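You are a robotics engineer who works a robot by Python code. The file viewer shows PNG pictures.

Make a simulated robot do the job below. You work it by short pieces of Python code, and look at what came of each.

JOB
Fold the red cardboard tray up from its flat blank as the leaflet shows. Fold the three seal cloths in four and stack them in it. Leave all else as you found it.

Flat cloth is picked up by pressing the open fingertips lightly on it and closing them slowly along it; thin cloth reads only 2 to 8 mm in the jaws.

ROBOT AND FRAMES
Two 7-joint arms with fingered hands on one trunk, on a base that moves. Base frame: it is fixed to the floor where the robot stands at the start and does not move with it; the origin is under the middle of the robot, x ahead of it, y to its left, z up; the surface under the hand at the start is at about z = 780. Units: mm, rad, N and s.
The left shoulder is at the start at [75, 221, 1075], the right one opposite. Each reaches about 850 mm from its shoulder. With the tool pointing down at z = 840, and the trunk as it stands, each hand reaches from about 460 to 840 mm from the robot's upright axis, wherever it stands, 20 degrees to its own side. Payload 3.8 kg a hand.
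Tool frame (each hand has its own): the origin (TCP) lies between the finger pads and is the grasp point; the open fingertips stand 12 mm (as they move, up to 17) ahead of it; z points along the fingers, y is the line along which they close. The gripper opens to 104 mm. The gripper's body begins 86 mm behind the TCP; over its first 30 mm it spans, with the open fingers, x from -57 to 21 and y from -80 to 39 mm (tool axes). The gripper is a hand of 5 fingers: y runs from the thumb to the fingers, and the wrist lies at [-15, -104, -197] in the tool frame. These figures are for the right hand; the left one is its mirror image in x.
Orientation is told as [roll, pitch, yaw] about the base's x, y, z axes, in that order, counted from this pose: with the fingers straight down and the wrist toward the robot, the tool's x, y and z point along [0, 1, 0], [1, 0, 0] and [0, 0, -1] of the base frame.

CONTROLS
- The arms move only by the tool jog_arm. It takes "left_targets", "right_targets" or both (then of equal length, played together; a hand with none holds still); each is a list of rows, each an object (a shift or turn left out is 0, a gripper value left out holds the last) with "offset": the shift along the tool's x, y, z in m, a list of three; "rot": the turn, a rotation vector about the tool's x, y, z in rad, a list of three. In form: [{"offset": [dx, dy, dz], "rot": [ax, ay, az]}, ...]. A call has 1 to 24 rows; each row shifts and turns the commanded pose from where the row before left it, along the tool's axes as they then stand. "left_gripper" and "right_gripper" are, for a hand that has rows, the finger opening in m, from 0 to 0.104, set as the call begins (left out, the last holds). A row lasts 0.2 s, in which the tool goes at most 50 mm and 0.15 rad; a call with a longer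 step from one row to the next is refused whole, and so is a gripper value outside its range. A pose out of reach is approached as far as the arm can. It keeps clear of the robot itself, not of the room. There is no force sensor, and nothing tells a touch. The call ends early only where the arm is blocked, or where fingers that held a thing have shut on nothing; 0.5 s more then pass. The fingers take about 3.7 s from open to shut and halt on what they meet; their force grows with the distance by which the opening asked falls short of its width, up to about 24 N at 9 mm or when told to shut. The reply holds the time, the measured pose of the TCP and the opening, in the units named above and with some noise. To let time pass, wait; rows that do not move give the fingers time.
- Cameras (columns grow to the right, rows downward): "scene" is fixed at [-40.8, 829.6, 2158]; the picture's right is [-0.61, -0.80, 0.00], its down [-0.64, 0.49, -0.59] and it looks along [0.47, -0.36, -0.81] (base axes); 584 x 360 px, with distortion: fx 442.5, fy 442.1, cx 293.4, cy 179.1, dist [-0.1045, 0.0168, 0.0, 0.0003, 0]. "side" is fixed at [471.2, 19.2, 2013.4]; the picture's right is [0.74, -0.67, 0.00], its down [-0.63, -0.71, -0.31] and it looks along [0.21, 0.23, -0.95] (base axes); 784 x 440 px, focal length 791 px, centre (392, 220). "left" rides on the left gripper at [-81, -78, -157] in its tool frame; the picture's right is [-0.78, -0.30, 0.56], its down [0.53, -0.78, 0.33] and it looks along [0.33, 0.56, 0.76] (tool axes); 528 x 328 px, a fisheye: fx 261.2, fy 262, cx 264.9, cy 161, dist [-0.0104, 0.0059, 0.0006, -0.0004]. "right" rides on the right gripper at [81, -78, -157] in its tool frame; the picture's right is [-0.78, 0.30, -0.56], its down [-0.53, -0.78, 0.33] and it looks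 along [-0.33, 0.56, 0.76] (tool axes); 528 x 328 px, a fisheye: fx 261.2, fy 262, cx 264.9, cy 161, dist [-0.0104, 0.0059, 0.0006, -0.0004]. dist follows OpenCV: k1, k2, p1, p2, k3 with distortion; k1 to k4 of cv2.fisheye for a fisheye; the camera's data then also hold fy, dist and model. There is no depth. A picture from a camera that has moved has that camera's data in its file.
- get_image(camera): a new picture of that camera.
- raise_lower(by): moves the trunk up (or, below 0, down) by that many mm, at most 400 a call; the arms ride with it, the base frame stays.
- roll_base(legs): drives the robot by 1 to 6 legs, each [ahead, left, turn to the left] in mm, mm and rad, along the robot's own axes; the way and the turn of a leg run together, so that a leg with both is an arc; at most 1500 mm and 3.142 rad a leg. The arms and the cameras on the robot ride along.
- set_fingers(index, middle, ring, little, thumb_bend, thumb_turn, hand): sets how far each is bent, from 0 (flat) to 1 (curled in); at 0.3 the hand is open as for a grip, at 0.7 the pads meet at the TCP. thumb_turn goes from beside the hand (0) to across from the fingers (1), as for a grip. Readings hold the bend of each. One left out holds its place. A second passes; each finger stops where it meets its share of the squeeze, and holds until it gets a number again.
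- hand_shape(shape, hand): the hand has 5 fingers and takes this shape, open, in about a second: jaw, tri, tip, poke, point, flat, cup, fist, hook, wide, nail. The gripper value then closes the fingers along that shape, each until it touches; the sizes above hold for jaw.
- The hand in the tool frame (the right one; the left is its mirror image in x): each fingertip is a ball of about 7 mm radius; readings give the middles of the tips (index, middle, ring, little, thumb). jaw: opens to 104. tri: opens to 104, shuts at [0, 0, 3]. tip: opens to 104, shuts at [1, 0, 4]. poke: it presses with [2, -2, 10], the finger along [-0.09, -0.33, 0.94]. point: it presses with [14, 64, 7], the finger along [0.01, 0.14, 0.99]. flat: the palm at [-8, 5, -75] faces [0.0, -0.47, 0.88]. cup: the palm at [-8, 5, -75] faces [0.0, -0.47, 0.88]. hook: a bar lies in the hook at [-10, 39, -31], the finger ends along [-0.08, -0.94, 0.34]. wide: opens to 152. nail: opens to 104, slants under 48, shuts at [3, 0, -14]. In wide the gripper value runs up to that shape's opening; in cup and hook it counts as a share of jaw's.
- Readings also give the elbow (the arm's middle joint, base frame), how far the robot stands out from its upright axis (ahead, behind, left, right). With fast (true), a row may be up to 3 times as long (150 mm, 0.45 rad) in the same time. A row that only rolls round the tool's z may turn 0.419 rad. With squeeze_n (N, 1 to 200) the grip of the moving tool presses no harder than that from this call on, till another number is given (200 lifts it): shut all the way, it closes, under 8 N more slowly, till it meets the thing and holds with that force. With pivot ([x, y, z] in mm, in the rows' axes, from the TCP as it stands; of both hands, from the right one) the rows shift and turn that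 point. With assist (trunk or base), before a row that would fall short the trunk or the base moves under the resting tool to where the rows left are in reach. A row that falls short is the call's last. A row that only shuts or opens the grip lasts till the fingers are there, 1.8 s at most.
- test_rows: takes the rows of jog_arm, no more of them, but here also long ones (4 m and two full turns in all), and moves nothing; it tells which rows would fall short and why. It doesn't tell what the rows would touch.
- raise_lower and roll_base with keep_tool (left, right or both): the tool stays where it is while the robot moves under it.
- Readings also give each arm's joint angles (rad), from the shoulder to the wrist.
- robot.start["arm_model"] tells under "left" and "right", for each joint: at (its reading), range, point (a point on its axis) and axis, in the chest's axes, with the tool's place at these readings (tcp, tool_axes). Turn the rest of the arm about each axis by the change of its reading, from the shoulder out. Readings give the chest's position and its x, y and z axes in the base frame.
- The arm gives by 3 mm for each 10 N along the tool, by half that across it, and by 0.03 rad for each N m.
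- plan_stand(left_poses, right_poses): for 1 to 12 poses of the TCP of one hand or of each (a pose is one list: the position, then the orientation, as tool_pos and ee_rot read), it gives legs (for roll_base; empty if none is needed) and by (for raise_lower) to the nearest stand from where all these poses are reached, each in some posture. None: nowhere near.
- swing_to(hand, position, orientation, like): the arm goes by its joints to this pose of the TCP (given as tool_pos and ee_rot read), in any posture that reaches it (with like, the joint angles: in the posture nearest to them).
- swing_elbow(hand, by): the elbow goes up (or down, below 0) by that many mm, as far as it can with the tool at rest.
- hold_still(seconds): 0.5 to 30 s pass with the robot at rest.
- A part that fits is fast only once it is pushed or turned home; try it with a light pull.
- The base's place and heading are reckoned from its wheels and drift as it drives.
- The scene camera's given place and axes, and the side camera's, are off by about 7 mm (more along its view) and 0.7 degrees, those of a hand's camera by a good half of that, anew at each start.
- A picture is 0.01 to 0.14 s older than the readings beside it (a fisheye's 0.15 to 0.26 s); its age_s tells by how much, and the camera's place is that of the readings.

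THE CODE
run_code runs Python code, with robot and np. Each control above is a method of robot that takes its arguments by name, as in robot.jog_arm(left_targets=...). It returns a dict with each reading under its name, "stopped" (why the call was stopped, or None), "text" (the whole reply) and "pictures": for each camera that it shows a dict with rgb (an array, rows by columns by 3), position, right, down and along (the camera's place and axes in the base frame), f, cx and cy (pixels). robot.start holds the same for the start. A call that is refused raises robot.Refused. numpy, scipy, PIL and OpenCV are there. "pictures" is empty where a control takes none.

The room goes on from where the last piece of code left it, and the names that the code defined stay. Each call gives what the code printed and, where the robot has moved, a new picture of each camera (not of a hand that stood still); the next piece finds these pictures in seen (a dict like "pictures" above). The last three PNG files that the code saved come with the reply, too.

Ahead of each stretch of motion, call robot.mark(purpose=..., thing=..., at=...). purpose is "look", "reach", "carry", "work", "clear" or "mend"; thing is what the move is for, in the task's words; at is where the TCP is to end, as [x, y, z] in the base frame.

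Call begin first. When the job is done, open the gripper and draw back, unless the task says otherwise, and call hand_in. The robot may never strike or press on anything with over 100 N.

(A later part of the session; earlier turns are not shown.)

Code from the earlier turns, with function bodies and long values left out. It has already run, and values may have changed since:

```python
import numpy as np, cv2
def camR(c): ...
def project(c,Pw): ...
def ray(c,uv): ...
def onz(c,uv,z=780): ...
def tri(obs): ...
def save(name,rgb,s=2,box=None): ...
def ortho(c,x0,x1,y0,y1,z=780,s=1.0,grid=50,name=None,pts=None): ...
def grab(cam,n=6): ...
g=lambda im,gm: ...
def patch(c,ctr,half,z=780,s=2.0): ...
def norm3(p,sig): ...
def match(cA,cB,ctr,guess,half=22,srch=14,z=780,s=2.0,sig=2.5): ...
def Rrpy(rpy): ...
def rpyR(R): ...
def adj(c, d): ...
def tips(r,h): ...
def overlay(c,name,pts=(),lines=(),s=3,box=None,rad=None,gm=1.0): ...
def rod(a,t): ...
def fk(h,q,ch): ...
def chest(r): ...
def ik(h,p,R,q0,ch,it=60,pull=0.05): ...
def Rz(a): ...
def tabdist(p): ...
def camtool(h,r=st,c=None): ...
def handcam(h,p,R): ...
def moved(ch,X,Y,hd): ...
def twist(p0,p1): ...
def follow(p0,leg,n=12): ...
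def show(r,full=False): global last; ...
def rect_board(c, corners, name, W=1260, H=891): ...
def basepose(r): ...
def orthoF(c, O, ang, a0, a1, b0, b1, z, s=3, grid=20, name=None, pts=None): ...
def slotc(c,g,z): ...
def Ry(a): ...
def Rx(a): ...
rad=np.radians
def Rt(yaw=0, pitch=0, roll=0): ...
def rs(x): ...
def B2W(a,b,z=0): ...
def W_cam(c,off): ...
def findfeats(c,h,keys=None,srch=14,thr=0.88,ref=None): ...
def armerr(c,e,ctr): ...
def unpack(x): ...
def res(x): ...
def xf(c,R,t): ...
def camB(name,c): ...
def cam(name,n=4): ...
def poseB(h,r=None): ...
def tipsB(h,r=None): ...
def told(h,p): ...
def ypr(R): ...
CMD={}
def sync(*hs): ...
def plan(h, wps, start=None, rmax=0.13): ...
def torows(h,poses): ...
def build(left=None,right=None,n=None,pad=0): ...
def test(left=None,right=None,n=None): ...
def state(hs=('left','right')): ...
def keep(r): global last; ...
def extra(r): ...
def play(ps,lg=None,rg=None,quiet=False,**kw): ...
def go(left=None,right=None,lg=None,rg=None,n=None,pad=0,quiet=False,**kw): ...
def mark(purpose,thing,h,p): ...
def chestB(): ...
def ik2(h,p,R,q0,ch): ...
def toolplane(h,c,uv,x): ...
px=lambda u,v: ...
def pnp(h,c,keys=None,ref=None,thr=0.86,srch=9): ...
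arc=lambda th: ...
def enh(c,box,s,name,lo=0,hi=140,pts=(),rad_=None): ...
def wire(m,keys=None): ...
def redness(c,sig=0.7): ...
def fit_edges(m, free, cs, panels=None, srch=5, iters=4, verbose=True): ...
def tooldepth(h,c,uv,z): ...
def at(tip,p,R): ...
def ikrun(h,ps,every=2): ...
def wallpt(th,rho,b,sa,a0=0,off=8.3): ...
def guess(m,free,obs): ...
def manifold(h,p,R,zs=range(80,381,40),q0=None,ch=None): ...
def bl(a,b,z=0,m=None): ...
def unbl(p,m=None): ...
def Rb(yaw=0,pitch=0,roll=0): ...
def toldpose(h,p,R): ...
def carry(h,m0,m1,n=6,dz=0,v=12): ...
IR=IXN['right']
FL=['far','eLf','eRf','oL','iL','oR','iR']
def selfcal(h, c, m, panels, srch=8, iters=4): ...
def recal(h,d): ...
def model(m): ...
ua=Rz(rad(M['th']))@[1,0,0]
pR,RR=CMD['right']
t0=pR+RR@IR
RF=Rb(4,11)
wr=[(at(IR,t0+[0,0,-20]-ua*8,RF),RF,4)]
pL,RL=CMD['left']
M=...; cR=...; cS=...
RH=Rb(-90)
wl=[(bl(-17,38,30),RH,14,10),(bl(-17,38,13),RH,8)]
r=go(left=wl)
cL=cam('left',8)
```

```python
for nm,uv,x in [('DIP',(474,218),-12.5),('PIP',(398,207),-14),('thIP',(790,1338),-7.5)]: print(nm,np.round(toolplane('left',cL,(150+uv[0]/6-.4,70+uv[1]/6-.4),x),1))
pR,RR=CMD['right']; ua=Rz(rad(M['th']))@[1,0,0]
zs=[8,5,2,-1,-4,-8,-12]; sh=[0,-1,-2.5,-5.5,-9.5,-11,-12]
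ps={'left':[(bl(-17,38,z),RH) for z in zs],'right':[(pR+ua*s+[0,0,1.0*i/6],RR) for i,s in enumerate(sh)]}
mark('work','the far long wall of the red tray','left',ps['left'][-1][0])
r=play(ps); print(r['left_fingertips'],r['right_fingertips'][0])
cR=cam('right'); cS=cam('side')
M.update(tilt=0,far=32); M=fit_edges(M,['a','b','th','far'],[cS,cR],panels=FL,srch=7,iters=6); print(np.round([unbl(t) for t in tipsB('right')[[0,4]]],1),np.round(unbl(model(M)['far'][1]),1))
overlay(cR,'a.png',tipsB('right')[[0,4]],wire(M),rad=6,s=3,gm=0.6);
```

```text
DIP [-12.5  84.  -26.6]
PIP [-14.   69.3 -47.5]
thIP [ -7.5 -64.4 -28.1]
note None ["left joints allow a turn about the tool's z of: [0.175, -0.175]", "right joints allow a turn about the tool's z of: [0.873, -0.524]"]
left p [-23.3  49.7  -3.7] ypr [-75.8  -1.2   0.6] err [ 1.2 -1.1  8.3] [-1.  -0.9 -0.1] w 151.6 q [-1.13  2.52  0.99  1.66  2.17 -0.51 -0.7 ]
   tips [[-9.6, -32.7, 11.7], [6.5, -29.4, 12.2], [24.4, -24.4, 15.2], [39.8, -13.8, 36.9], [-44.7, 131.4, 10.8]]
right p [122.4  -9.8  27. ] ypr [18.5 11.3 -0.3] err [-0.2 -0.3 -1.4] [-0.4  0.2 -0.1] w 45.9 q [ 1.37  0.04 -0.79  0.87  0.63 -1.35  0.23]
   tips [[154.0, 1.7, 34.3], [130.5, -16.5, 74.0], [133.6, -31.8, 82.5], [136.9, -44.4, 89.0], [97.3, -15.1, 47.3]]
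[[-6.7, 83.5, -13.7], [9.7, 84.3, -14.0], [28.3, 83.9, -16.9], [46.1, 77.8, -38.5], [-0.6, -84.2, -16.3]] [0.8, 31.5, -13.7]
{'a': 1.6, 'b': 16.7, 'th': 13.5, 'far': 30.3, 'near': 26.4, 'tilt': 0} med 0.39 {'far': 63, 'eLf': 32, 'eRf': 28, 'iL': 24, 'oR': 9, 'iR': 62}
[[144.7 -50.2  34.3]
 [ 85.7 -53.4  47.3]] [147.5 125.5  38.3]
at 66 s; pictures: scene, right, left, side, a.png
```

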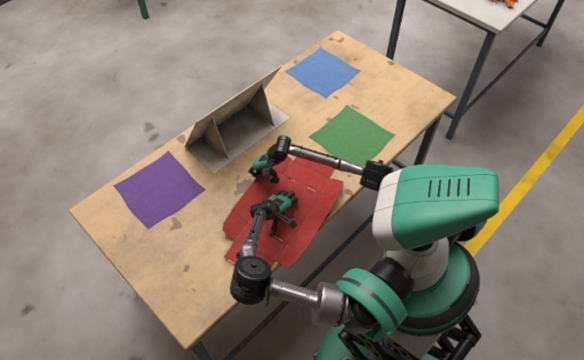

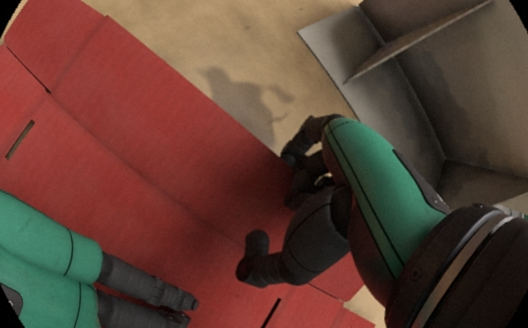

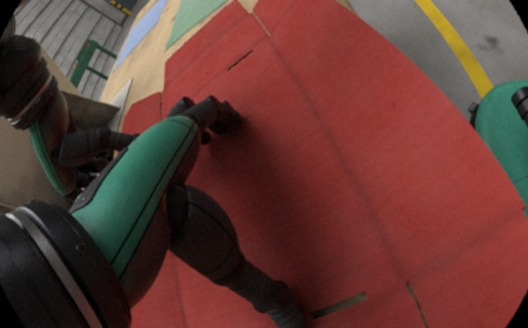

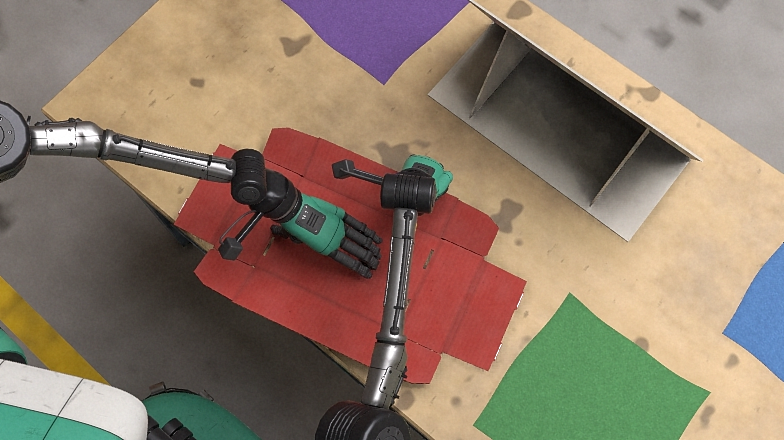

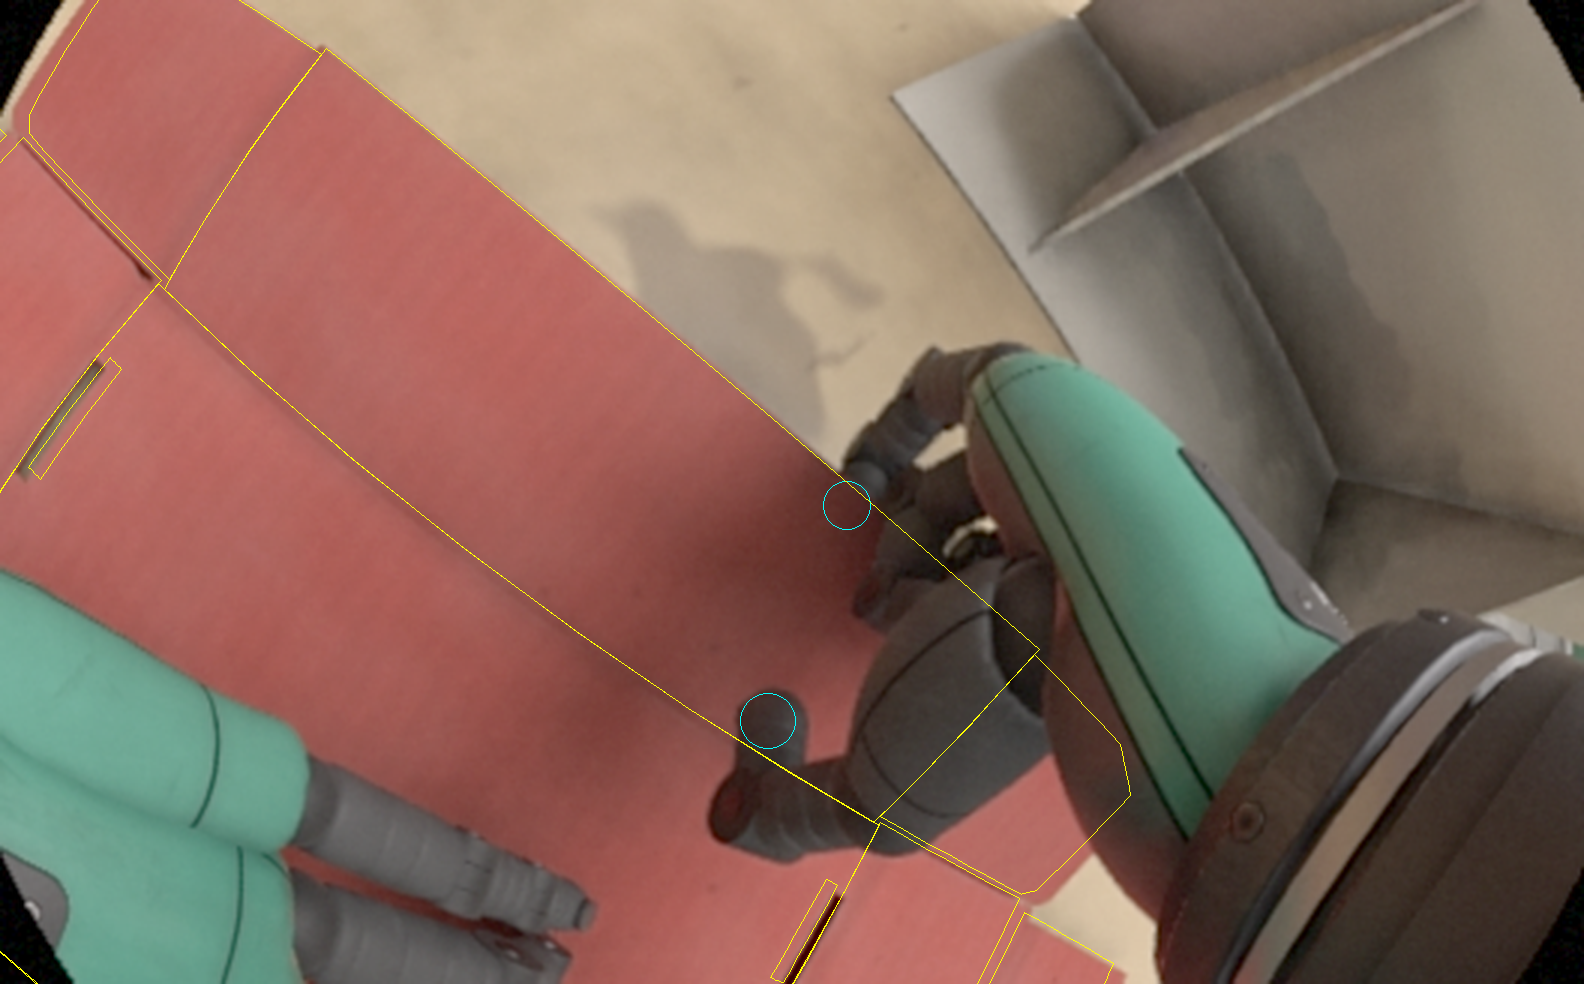

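```python
pR,RR=CMD['right']; t0=unbl(pR+RR@IR); print(t0)
def wp(th,rho,b,sa,off=6.8): return bl(*wallpt(th,rho,b,sa,0,off))
ths=[44,52,62,72,82,92,102,112,120,128]
w=[(at(IR,wp(t,np.interp(t,[40,70,128],[65.5,64.5,63]),-52,1),RR),RR,8) for t in ths]
print([np.round(unbl(p+RR@IR),1) for p,_,_ in w[:2]])
mark('work','the far long wall of the red tray','right',w[-1][0])
r=go(right=w,pad=2); state(('left',)); print(r['right_fingertips'][0])
cS1=cam('side',2); cR1=cam('right',2); cL1=cam('left',2)
Mo=fit_edges(dict(M,far=0),['a','b','th'],[cS1],panels=['oL','iL','oR','iR'],srch=7,iters=6); Mo['far']=122
overlay(cS1,'a.png',lines=wire(Mo),s=4,box=(160,100,560,400)); overlay(cR1,'b.png',tipsB('right')[[0,4]],wire(Mo),rad=6,s=3,gm=0.6); overlay(cL1,'c.png',lines=wire(Mo),s=3,gm=0.6);
```

```text
[140.93700283 -50.12221908  36.5       ]
[array([136.2, -52. ,  42.5]), array([129.9, -52. ,  49.1])]
note None ["right joints allow a turn about the tool's z of: [1.047, -1.396]"]
right p [ 36.4 -31.6  50.2] ypr [18.6 10.6 -0.3] err [0.7 0.7 2.5] [-0.1 -0.5 -0.1] w 41.8 q [ 1.17  0.28 -0.78  1.5   0.65 -1.59  0.42]
   tips [[64.4, -21.7, 59.3], [43.6, -37.0, 96.9], [46.9, -53.9, 105.8], [50.2, -66.5, 112.2], [11.1, -37.1, 70.2]]
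left p [-24.1  49.7  -5.5] ypr [-75.9  -1.    0.4] err [ 0.4 -1.   6.5] [-0.8 -0.6 -0.2] w 151.6 q [-1.14  2.52  0.99  1.65  2.17 -0.51 -0.71]
   tips [[-10.4, -32.7, 9.6], [7.3, -28.0, 9.6], [23.6, -24.5, 13.0], [39.1, -13.9, 34.6], [-44.9, 131.3, 8.0]]
[0.4, 27.5, -14.4]
{'a': -1.3, 'b': 15.4, 'th': 13.4, 'far': 0, 'near': 26.4, 'tilt': 0} med 0.24 {'oL': 5, 'iL': 22, 'oR': 22, 'iR': 50}
at 69 s; pictures: scene, right, side, a.png, b.png, c.png
```

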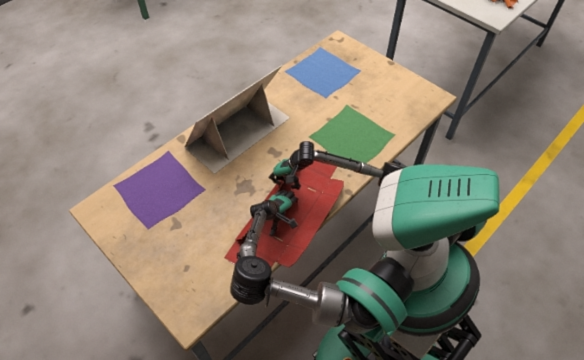

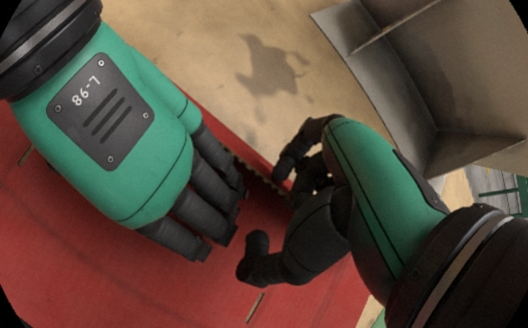

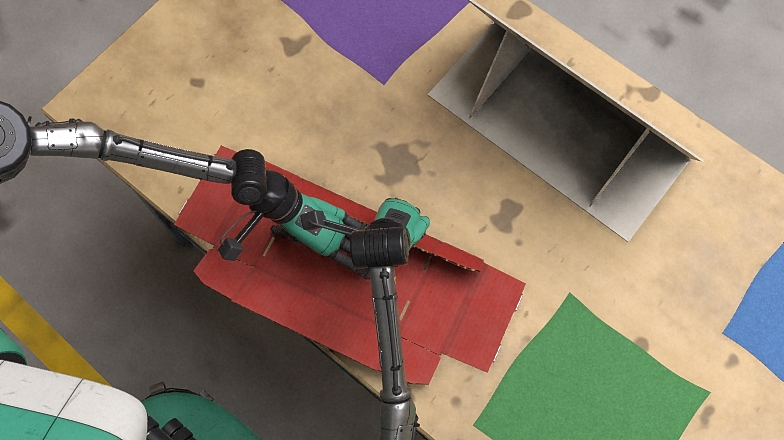

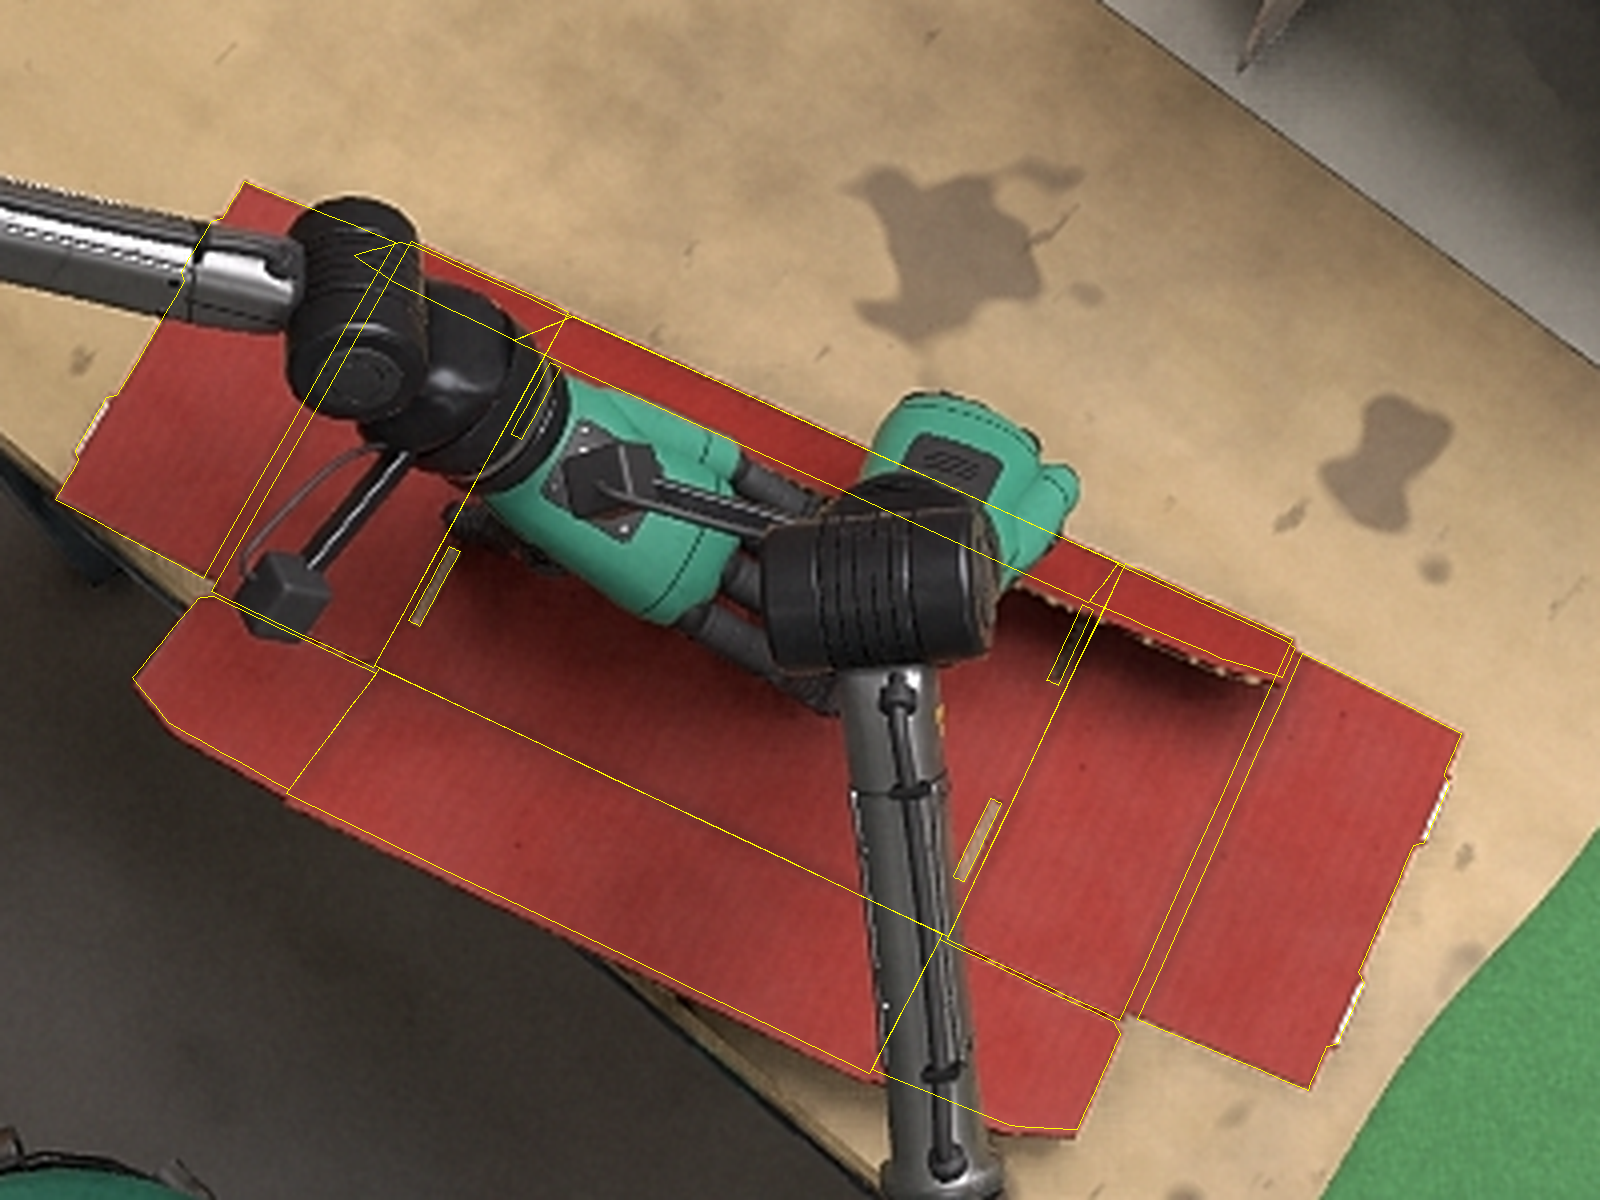

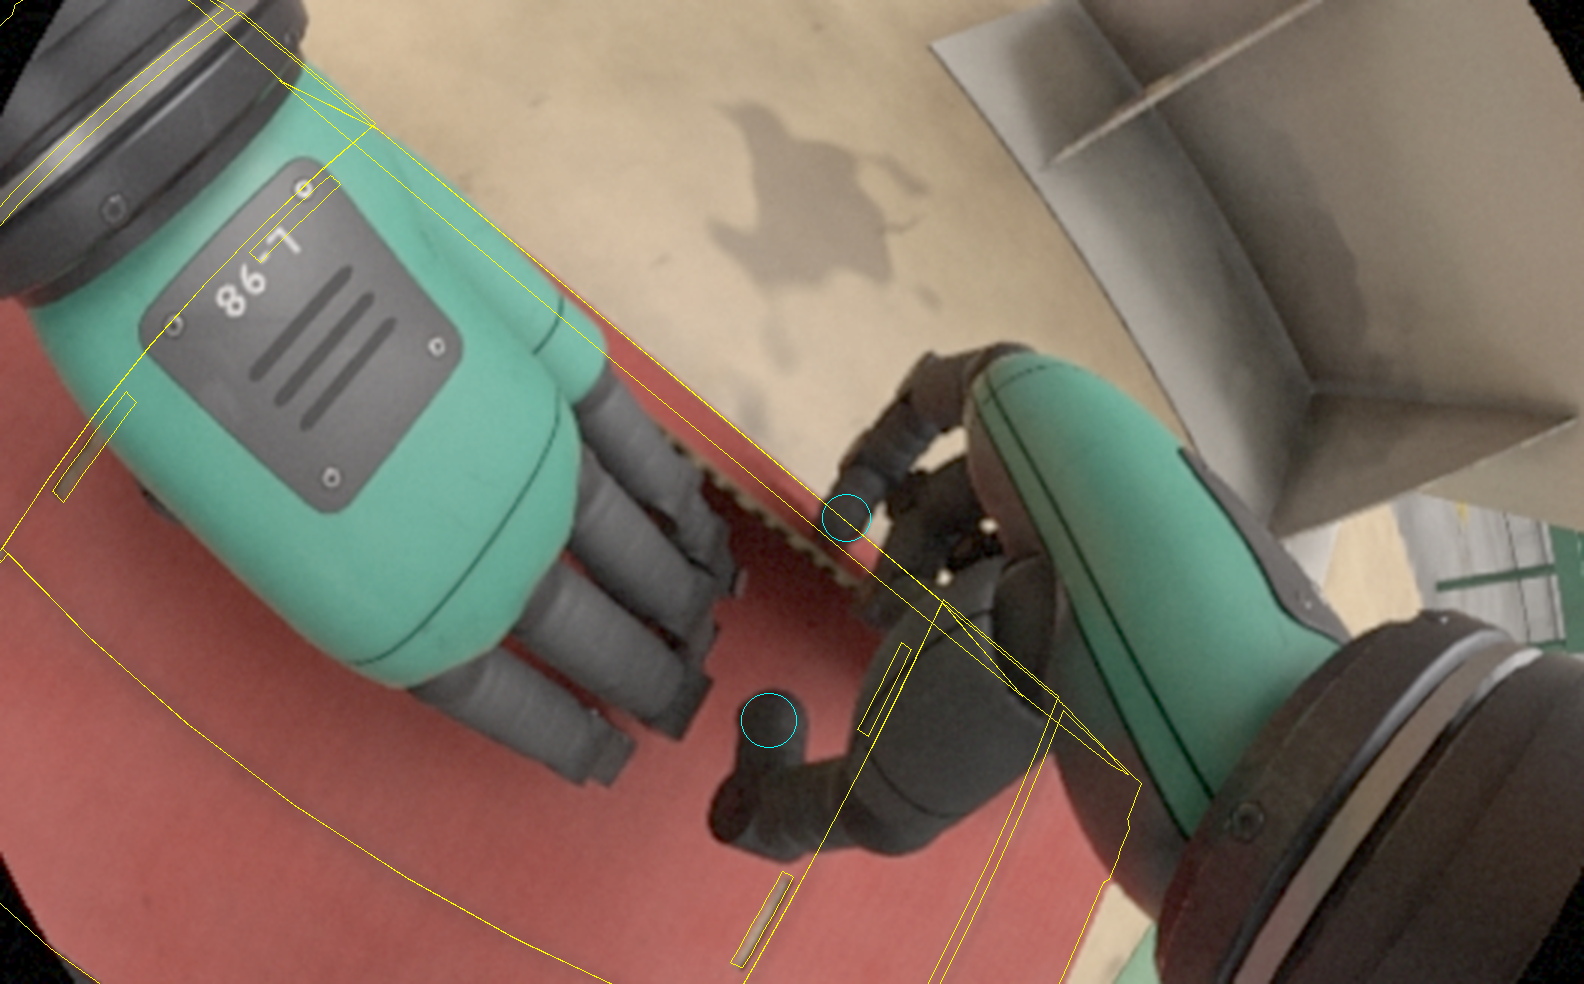

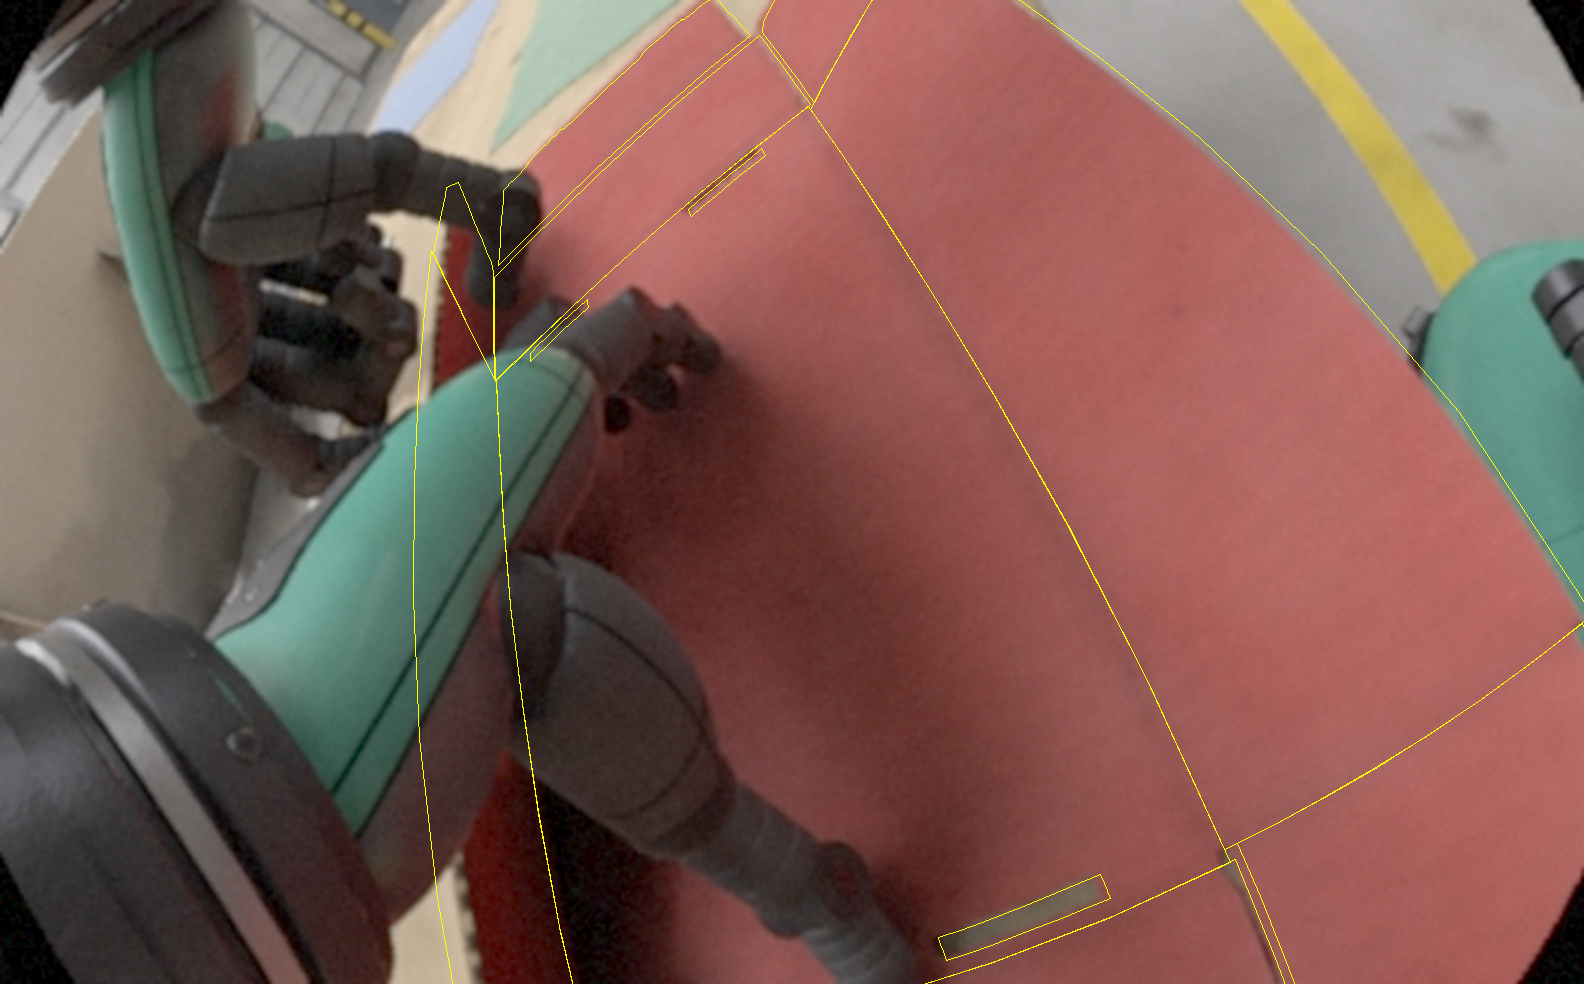

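```python
M.update(a=Mo['a'],b=Mo['b'],th=Mo['th'],near=22)
w=[(at(IR,wp(t,r_,-54,1),RR),RR,12) for t,r_ in ((112,63),(96,64),(84,67),(74,74))]
mark('clear','the far long wall of the red tray','right',w[-1][0])
r=go(right=w,pad=1)
cS=cam('side'); cR=cam('right'); cL=cam('left'); M['far']=90
overlay(cS,'a.png',lines=wire(M),s=4,box=(160,100,560,400)); overlay(cR,'b.png',tipsB('right')[[0,4]],wire(M),rad=6,s=3,gm=0.6); overlay(cL,'c.png',lines=wire(M),s=3,gm=0.6);
```

```text
note None ["right joints allow a turn about the tool's z of: [1.222, -0.873]"]
right p [ 91.  -21.4  63.6] ypr [18.6 11.  -0.2] err [-1.   0.3  0.5] [-0.2 -0.1 -0. ] w 42.5 q [ 1.32  0.15 -0.78  1.17  0.65 -1.5   0.31]
   tips [[119.2, -10.1, 72.7], [98.5, -26.7, 110.3], [101.9, -43.6, 119.1], [105.2, -56.1, 125.5], [65.8, -26.9, 83.8]]
at 71 s; pictures: scene, right, side, a.png, b.png, c.png
```

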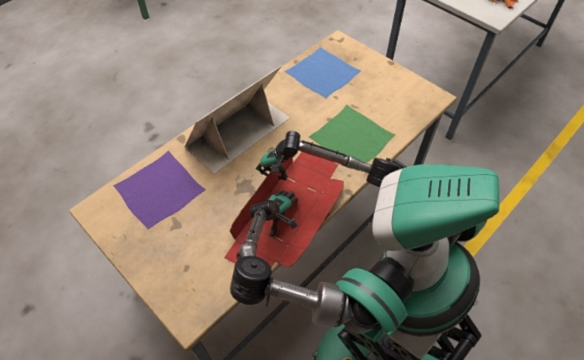

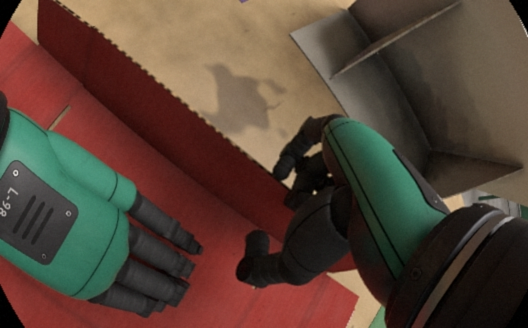

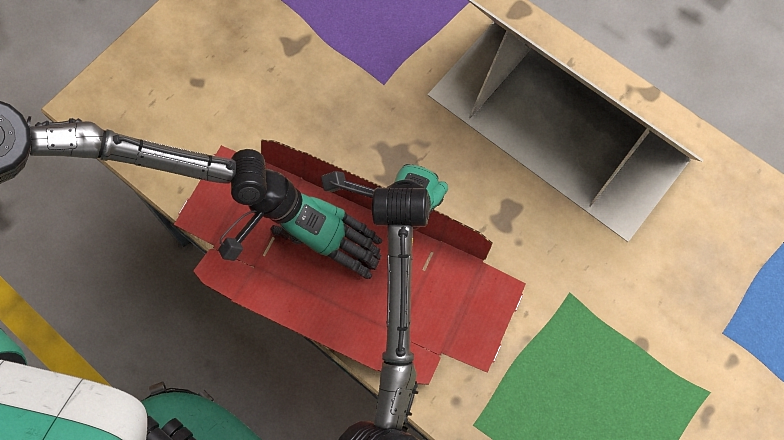

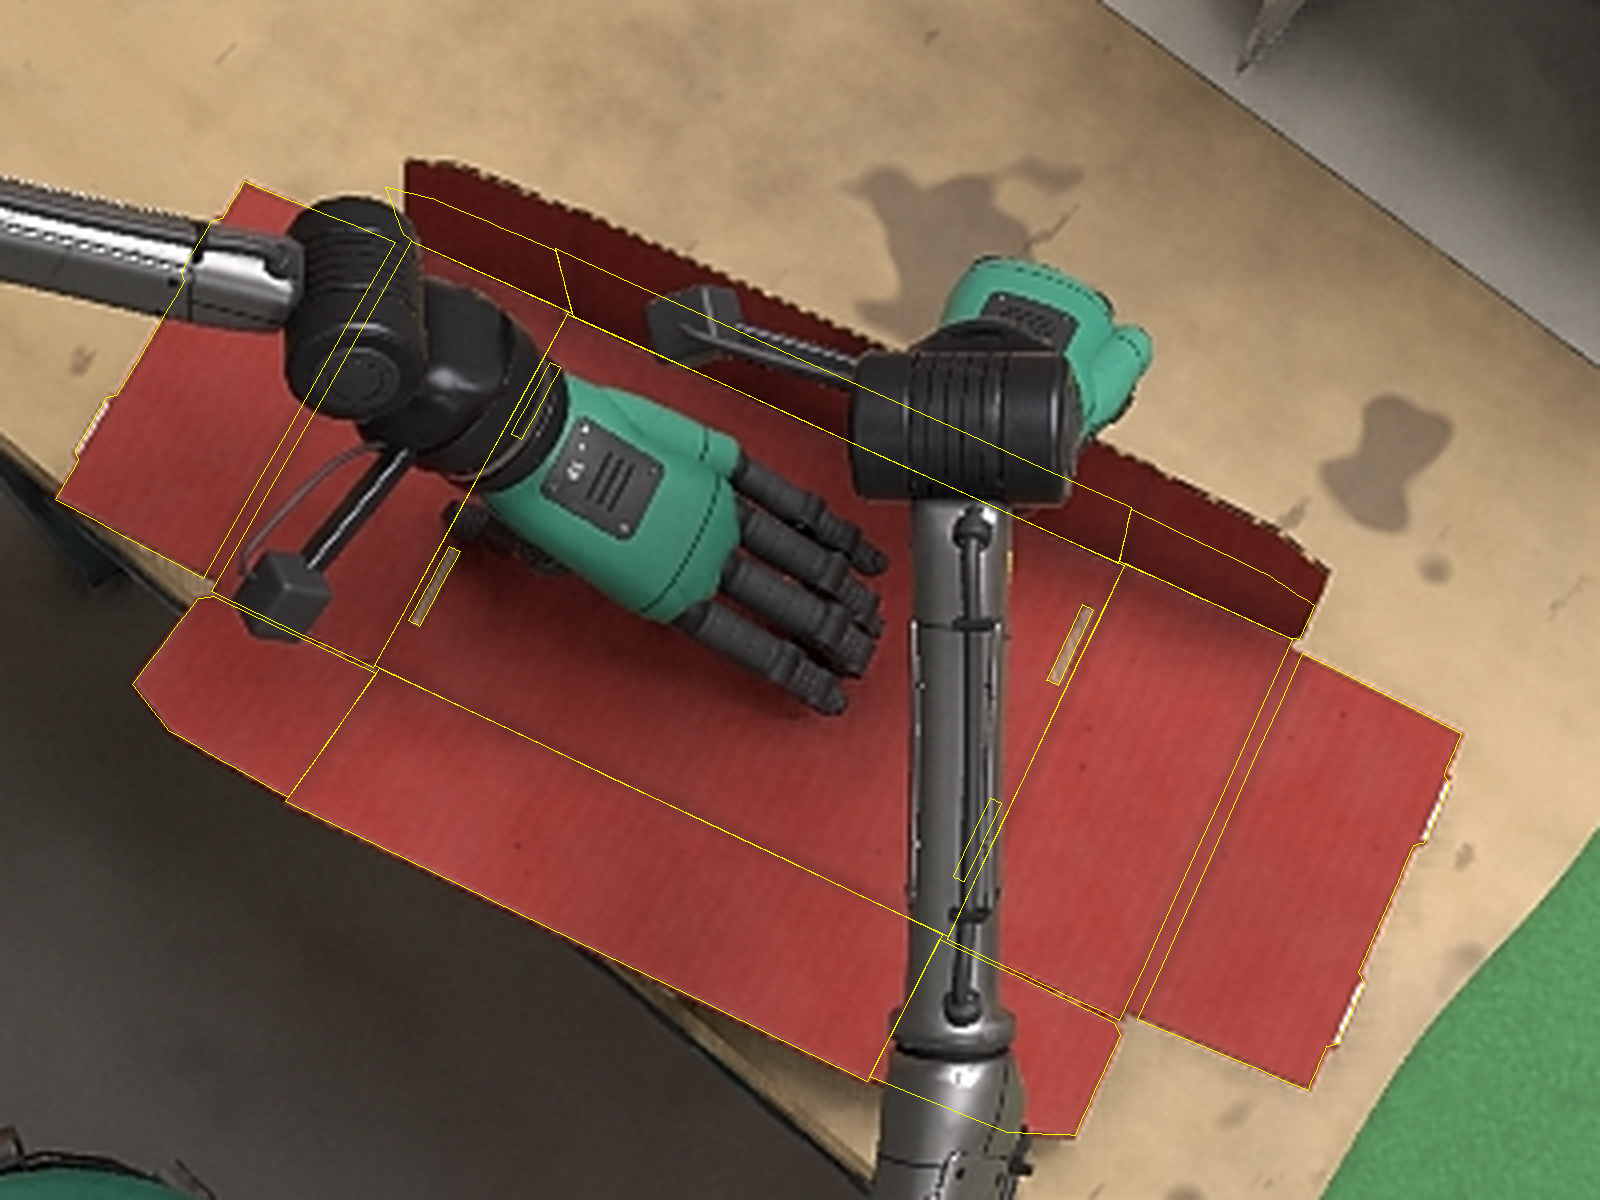

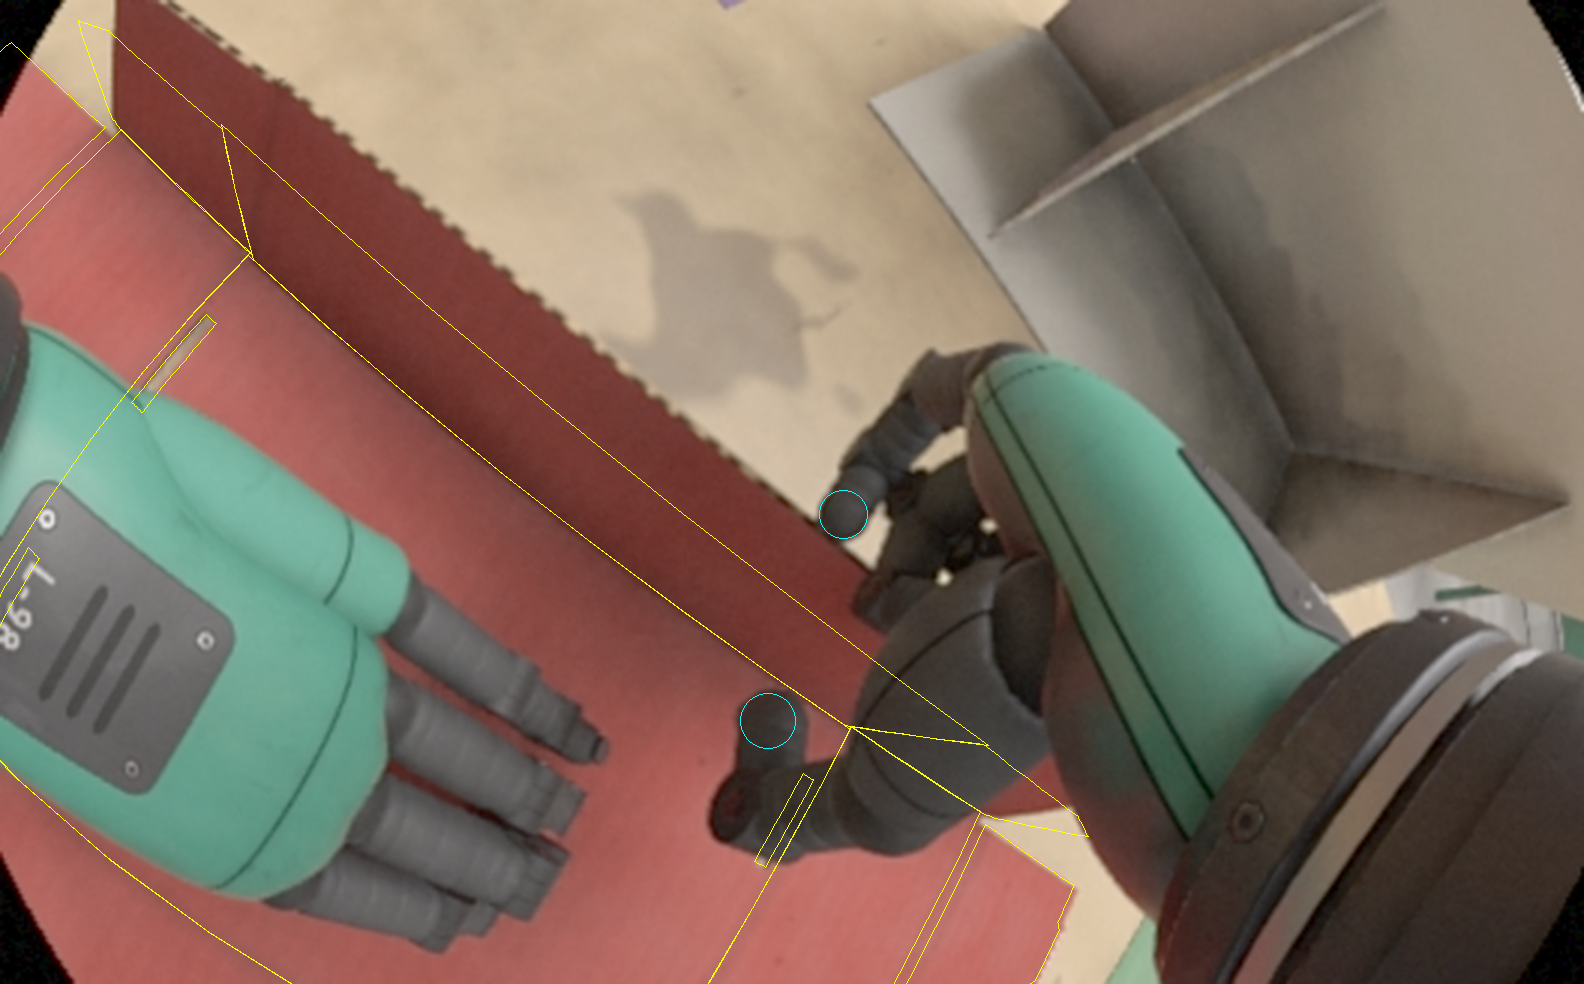

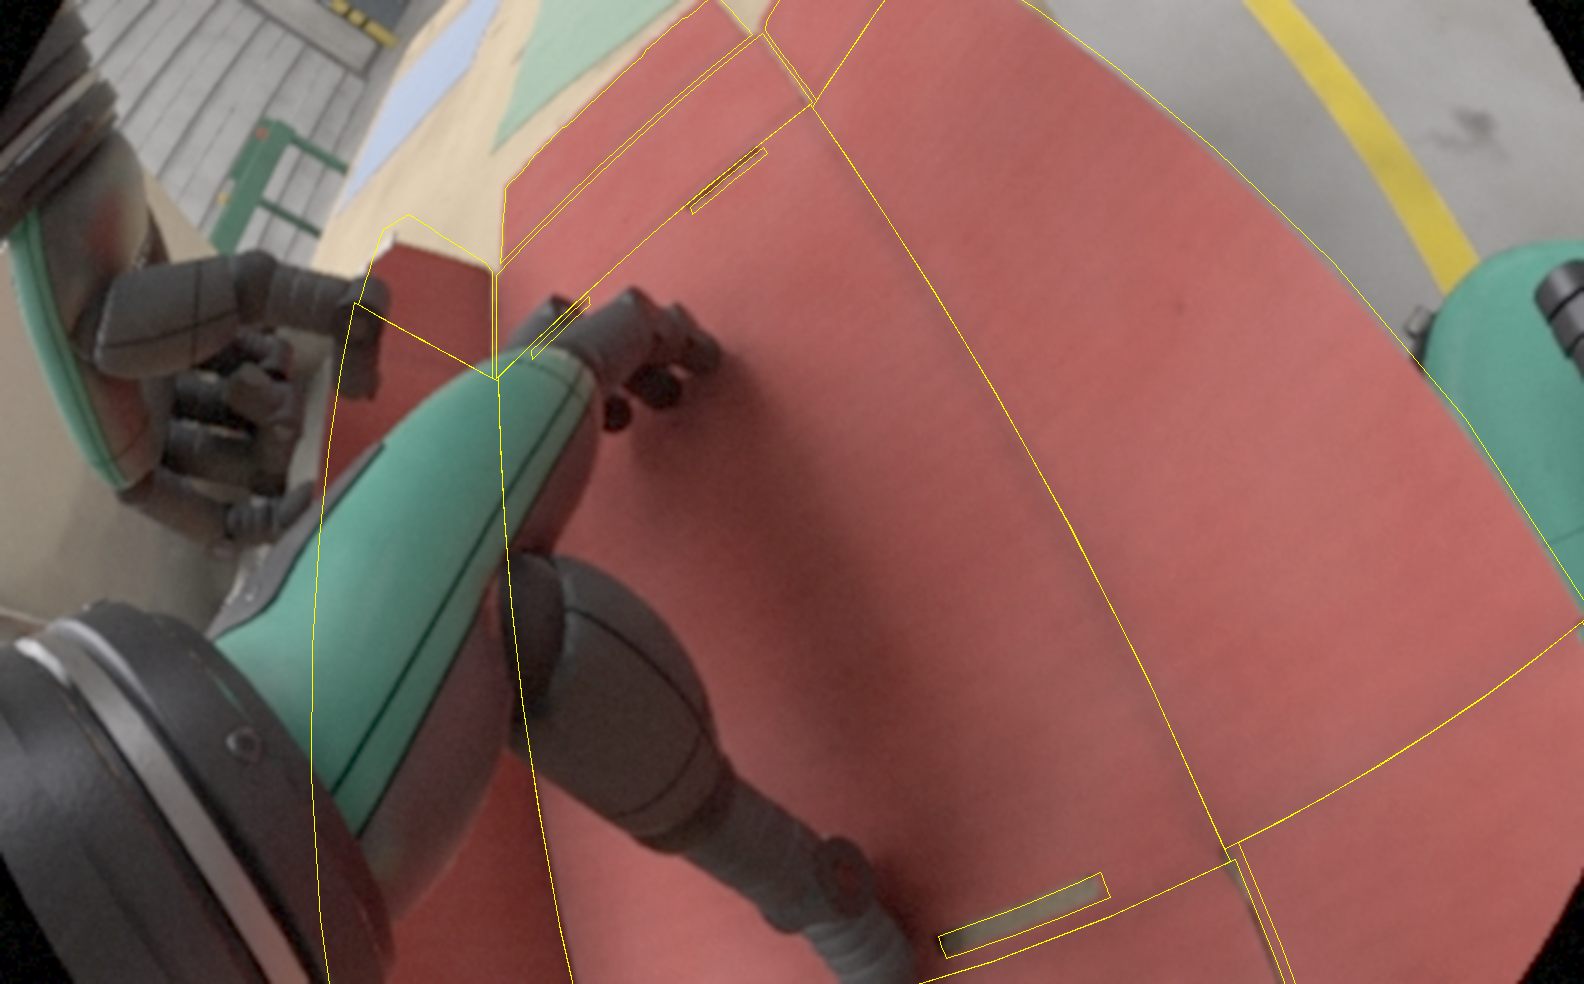

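```python
M['far']=74; M=fit_edges(M,['far'],[cS],panels=['far','eLf','eRf'])
w=[(at(IR,wp(t,r_,-54,1),RR),RR,10) for t,r_ in ((64,72),(56,71))]
r=go(right=w,pad=1)
cS=cam('side'); cR=cam('right')
M['far']=68; M=fit_edges(M,['far'],[cS],panels=['far','eLf','eRf'],srch=6,iters=6)
overlay(cS,'a.png',lines=wire(M),s=4,box=(160,100,560,400)); overlay(cR,'b.png',tipsB('right')[[0,4]],wire(M),rad=6,s=3,gm=0.6);
```

```text
{'a': -1.3, 'b': 15.4, 'th': 13.4, 'far': 75.2, 'near': 22, 'tilt': 0} med 0.27 {'far': 22, 'eLf': 20, 'eRf': 23}
note None ["right joints allow a turn about the tool's z of: [1.047, -0.698]"]
right p [109.6 -17.5  49.4] ypr [18.6 11.  -0.2] err [-0.3 -0.1  0.5] [-0.2 -0.1 -0. ] w 42.5 q [ 1.35  0.1  -0.78  1.02  0.65 -1.43  0.26]
   tips [[137.7, -6.2, 58.5], [117.1, -22.8, 96.1], [120.5, -39.7, 104.9], [123.8, -52.3, 111.3], [84.4, -23.0, 69.6]]
{'a': -1.3, 'b': 15.4, 'th': 13.4, 'far': 63.5, 'near': 22, 'tilt': 0} med 0.25 {'far': 15, 'eLf': 22, 'eRf': 23}
at 73 s; pictures: scene, right, side, a.png, b.png
```

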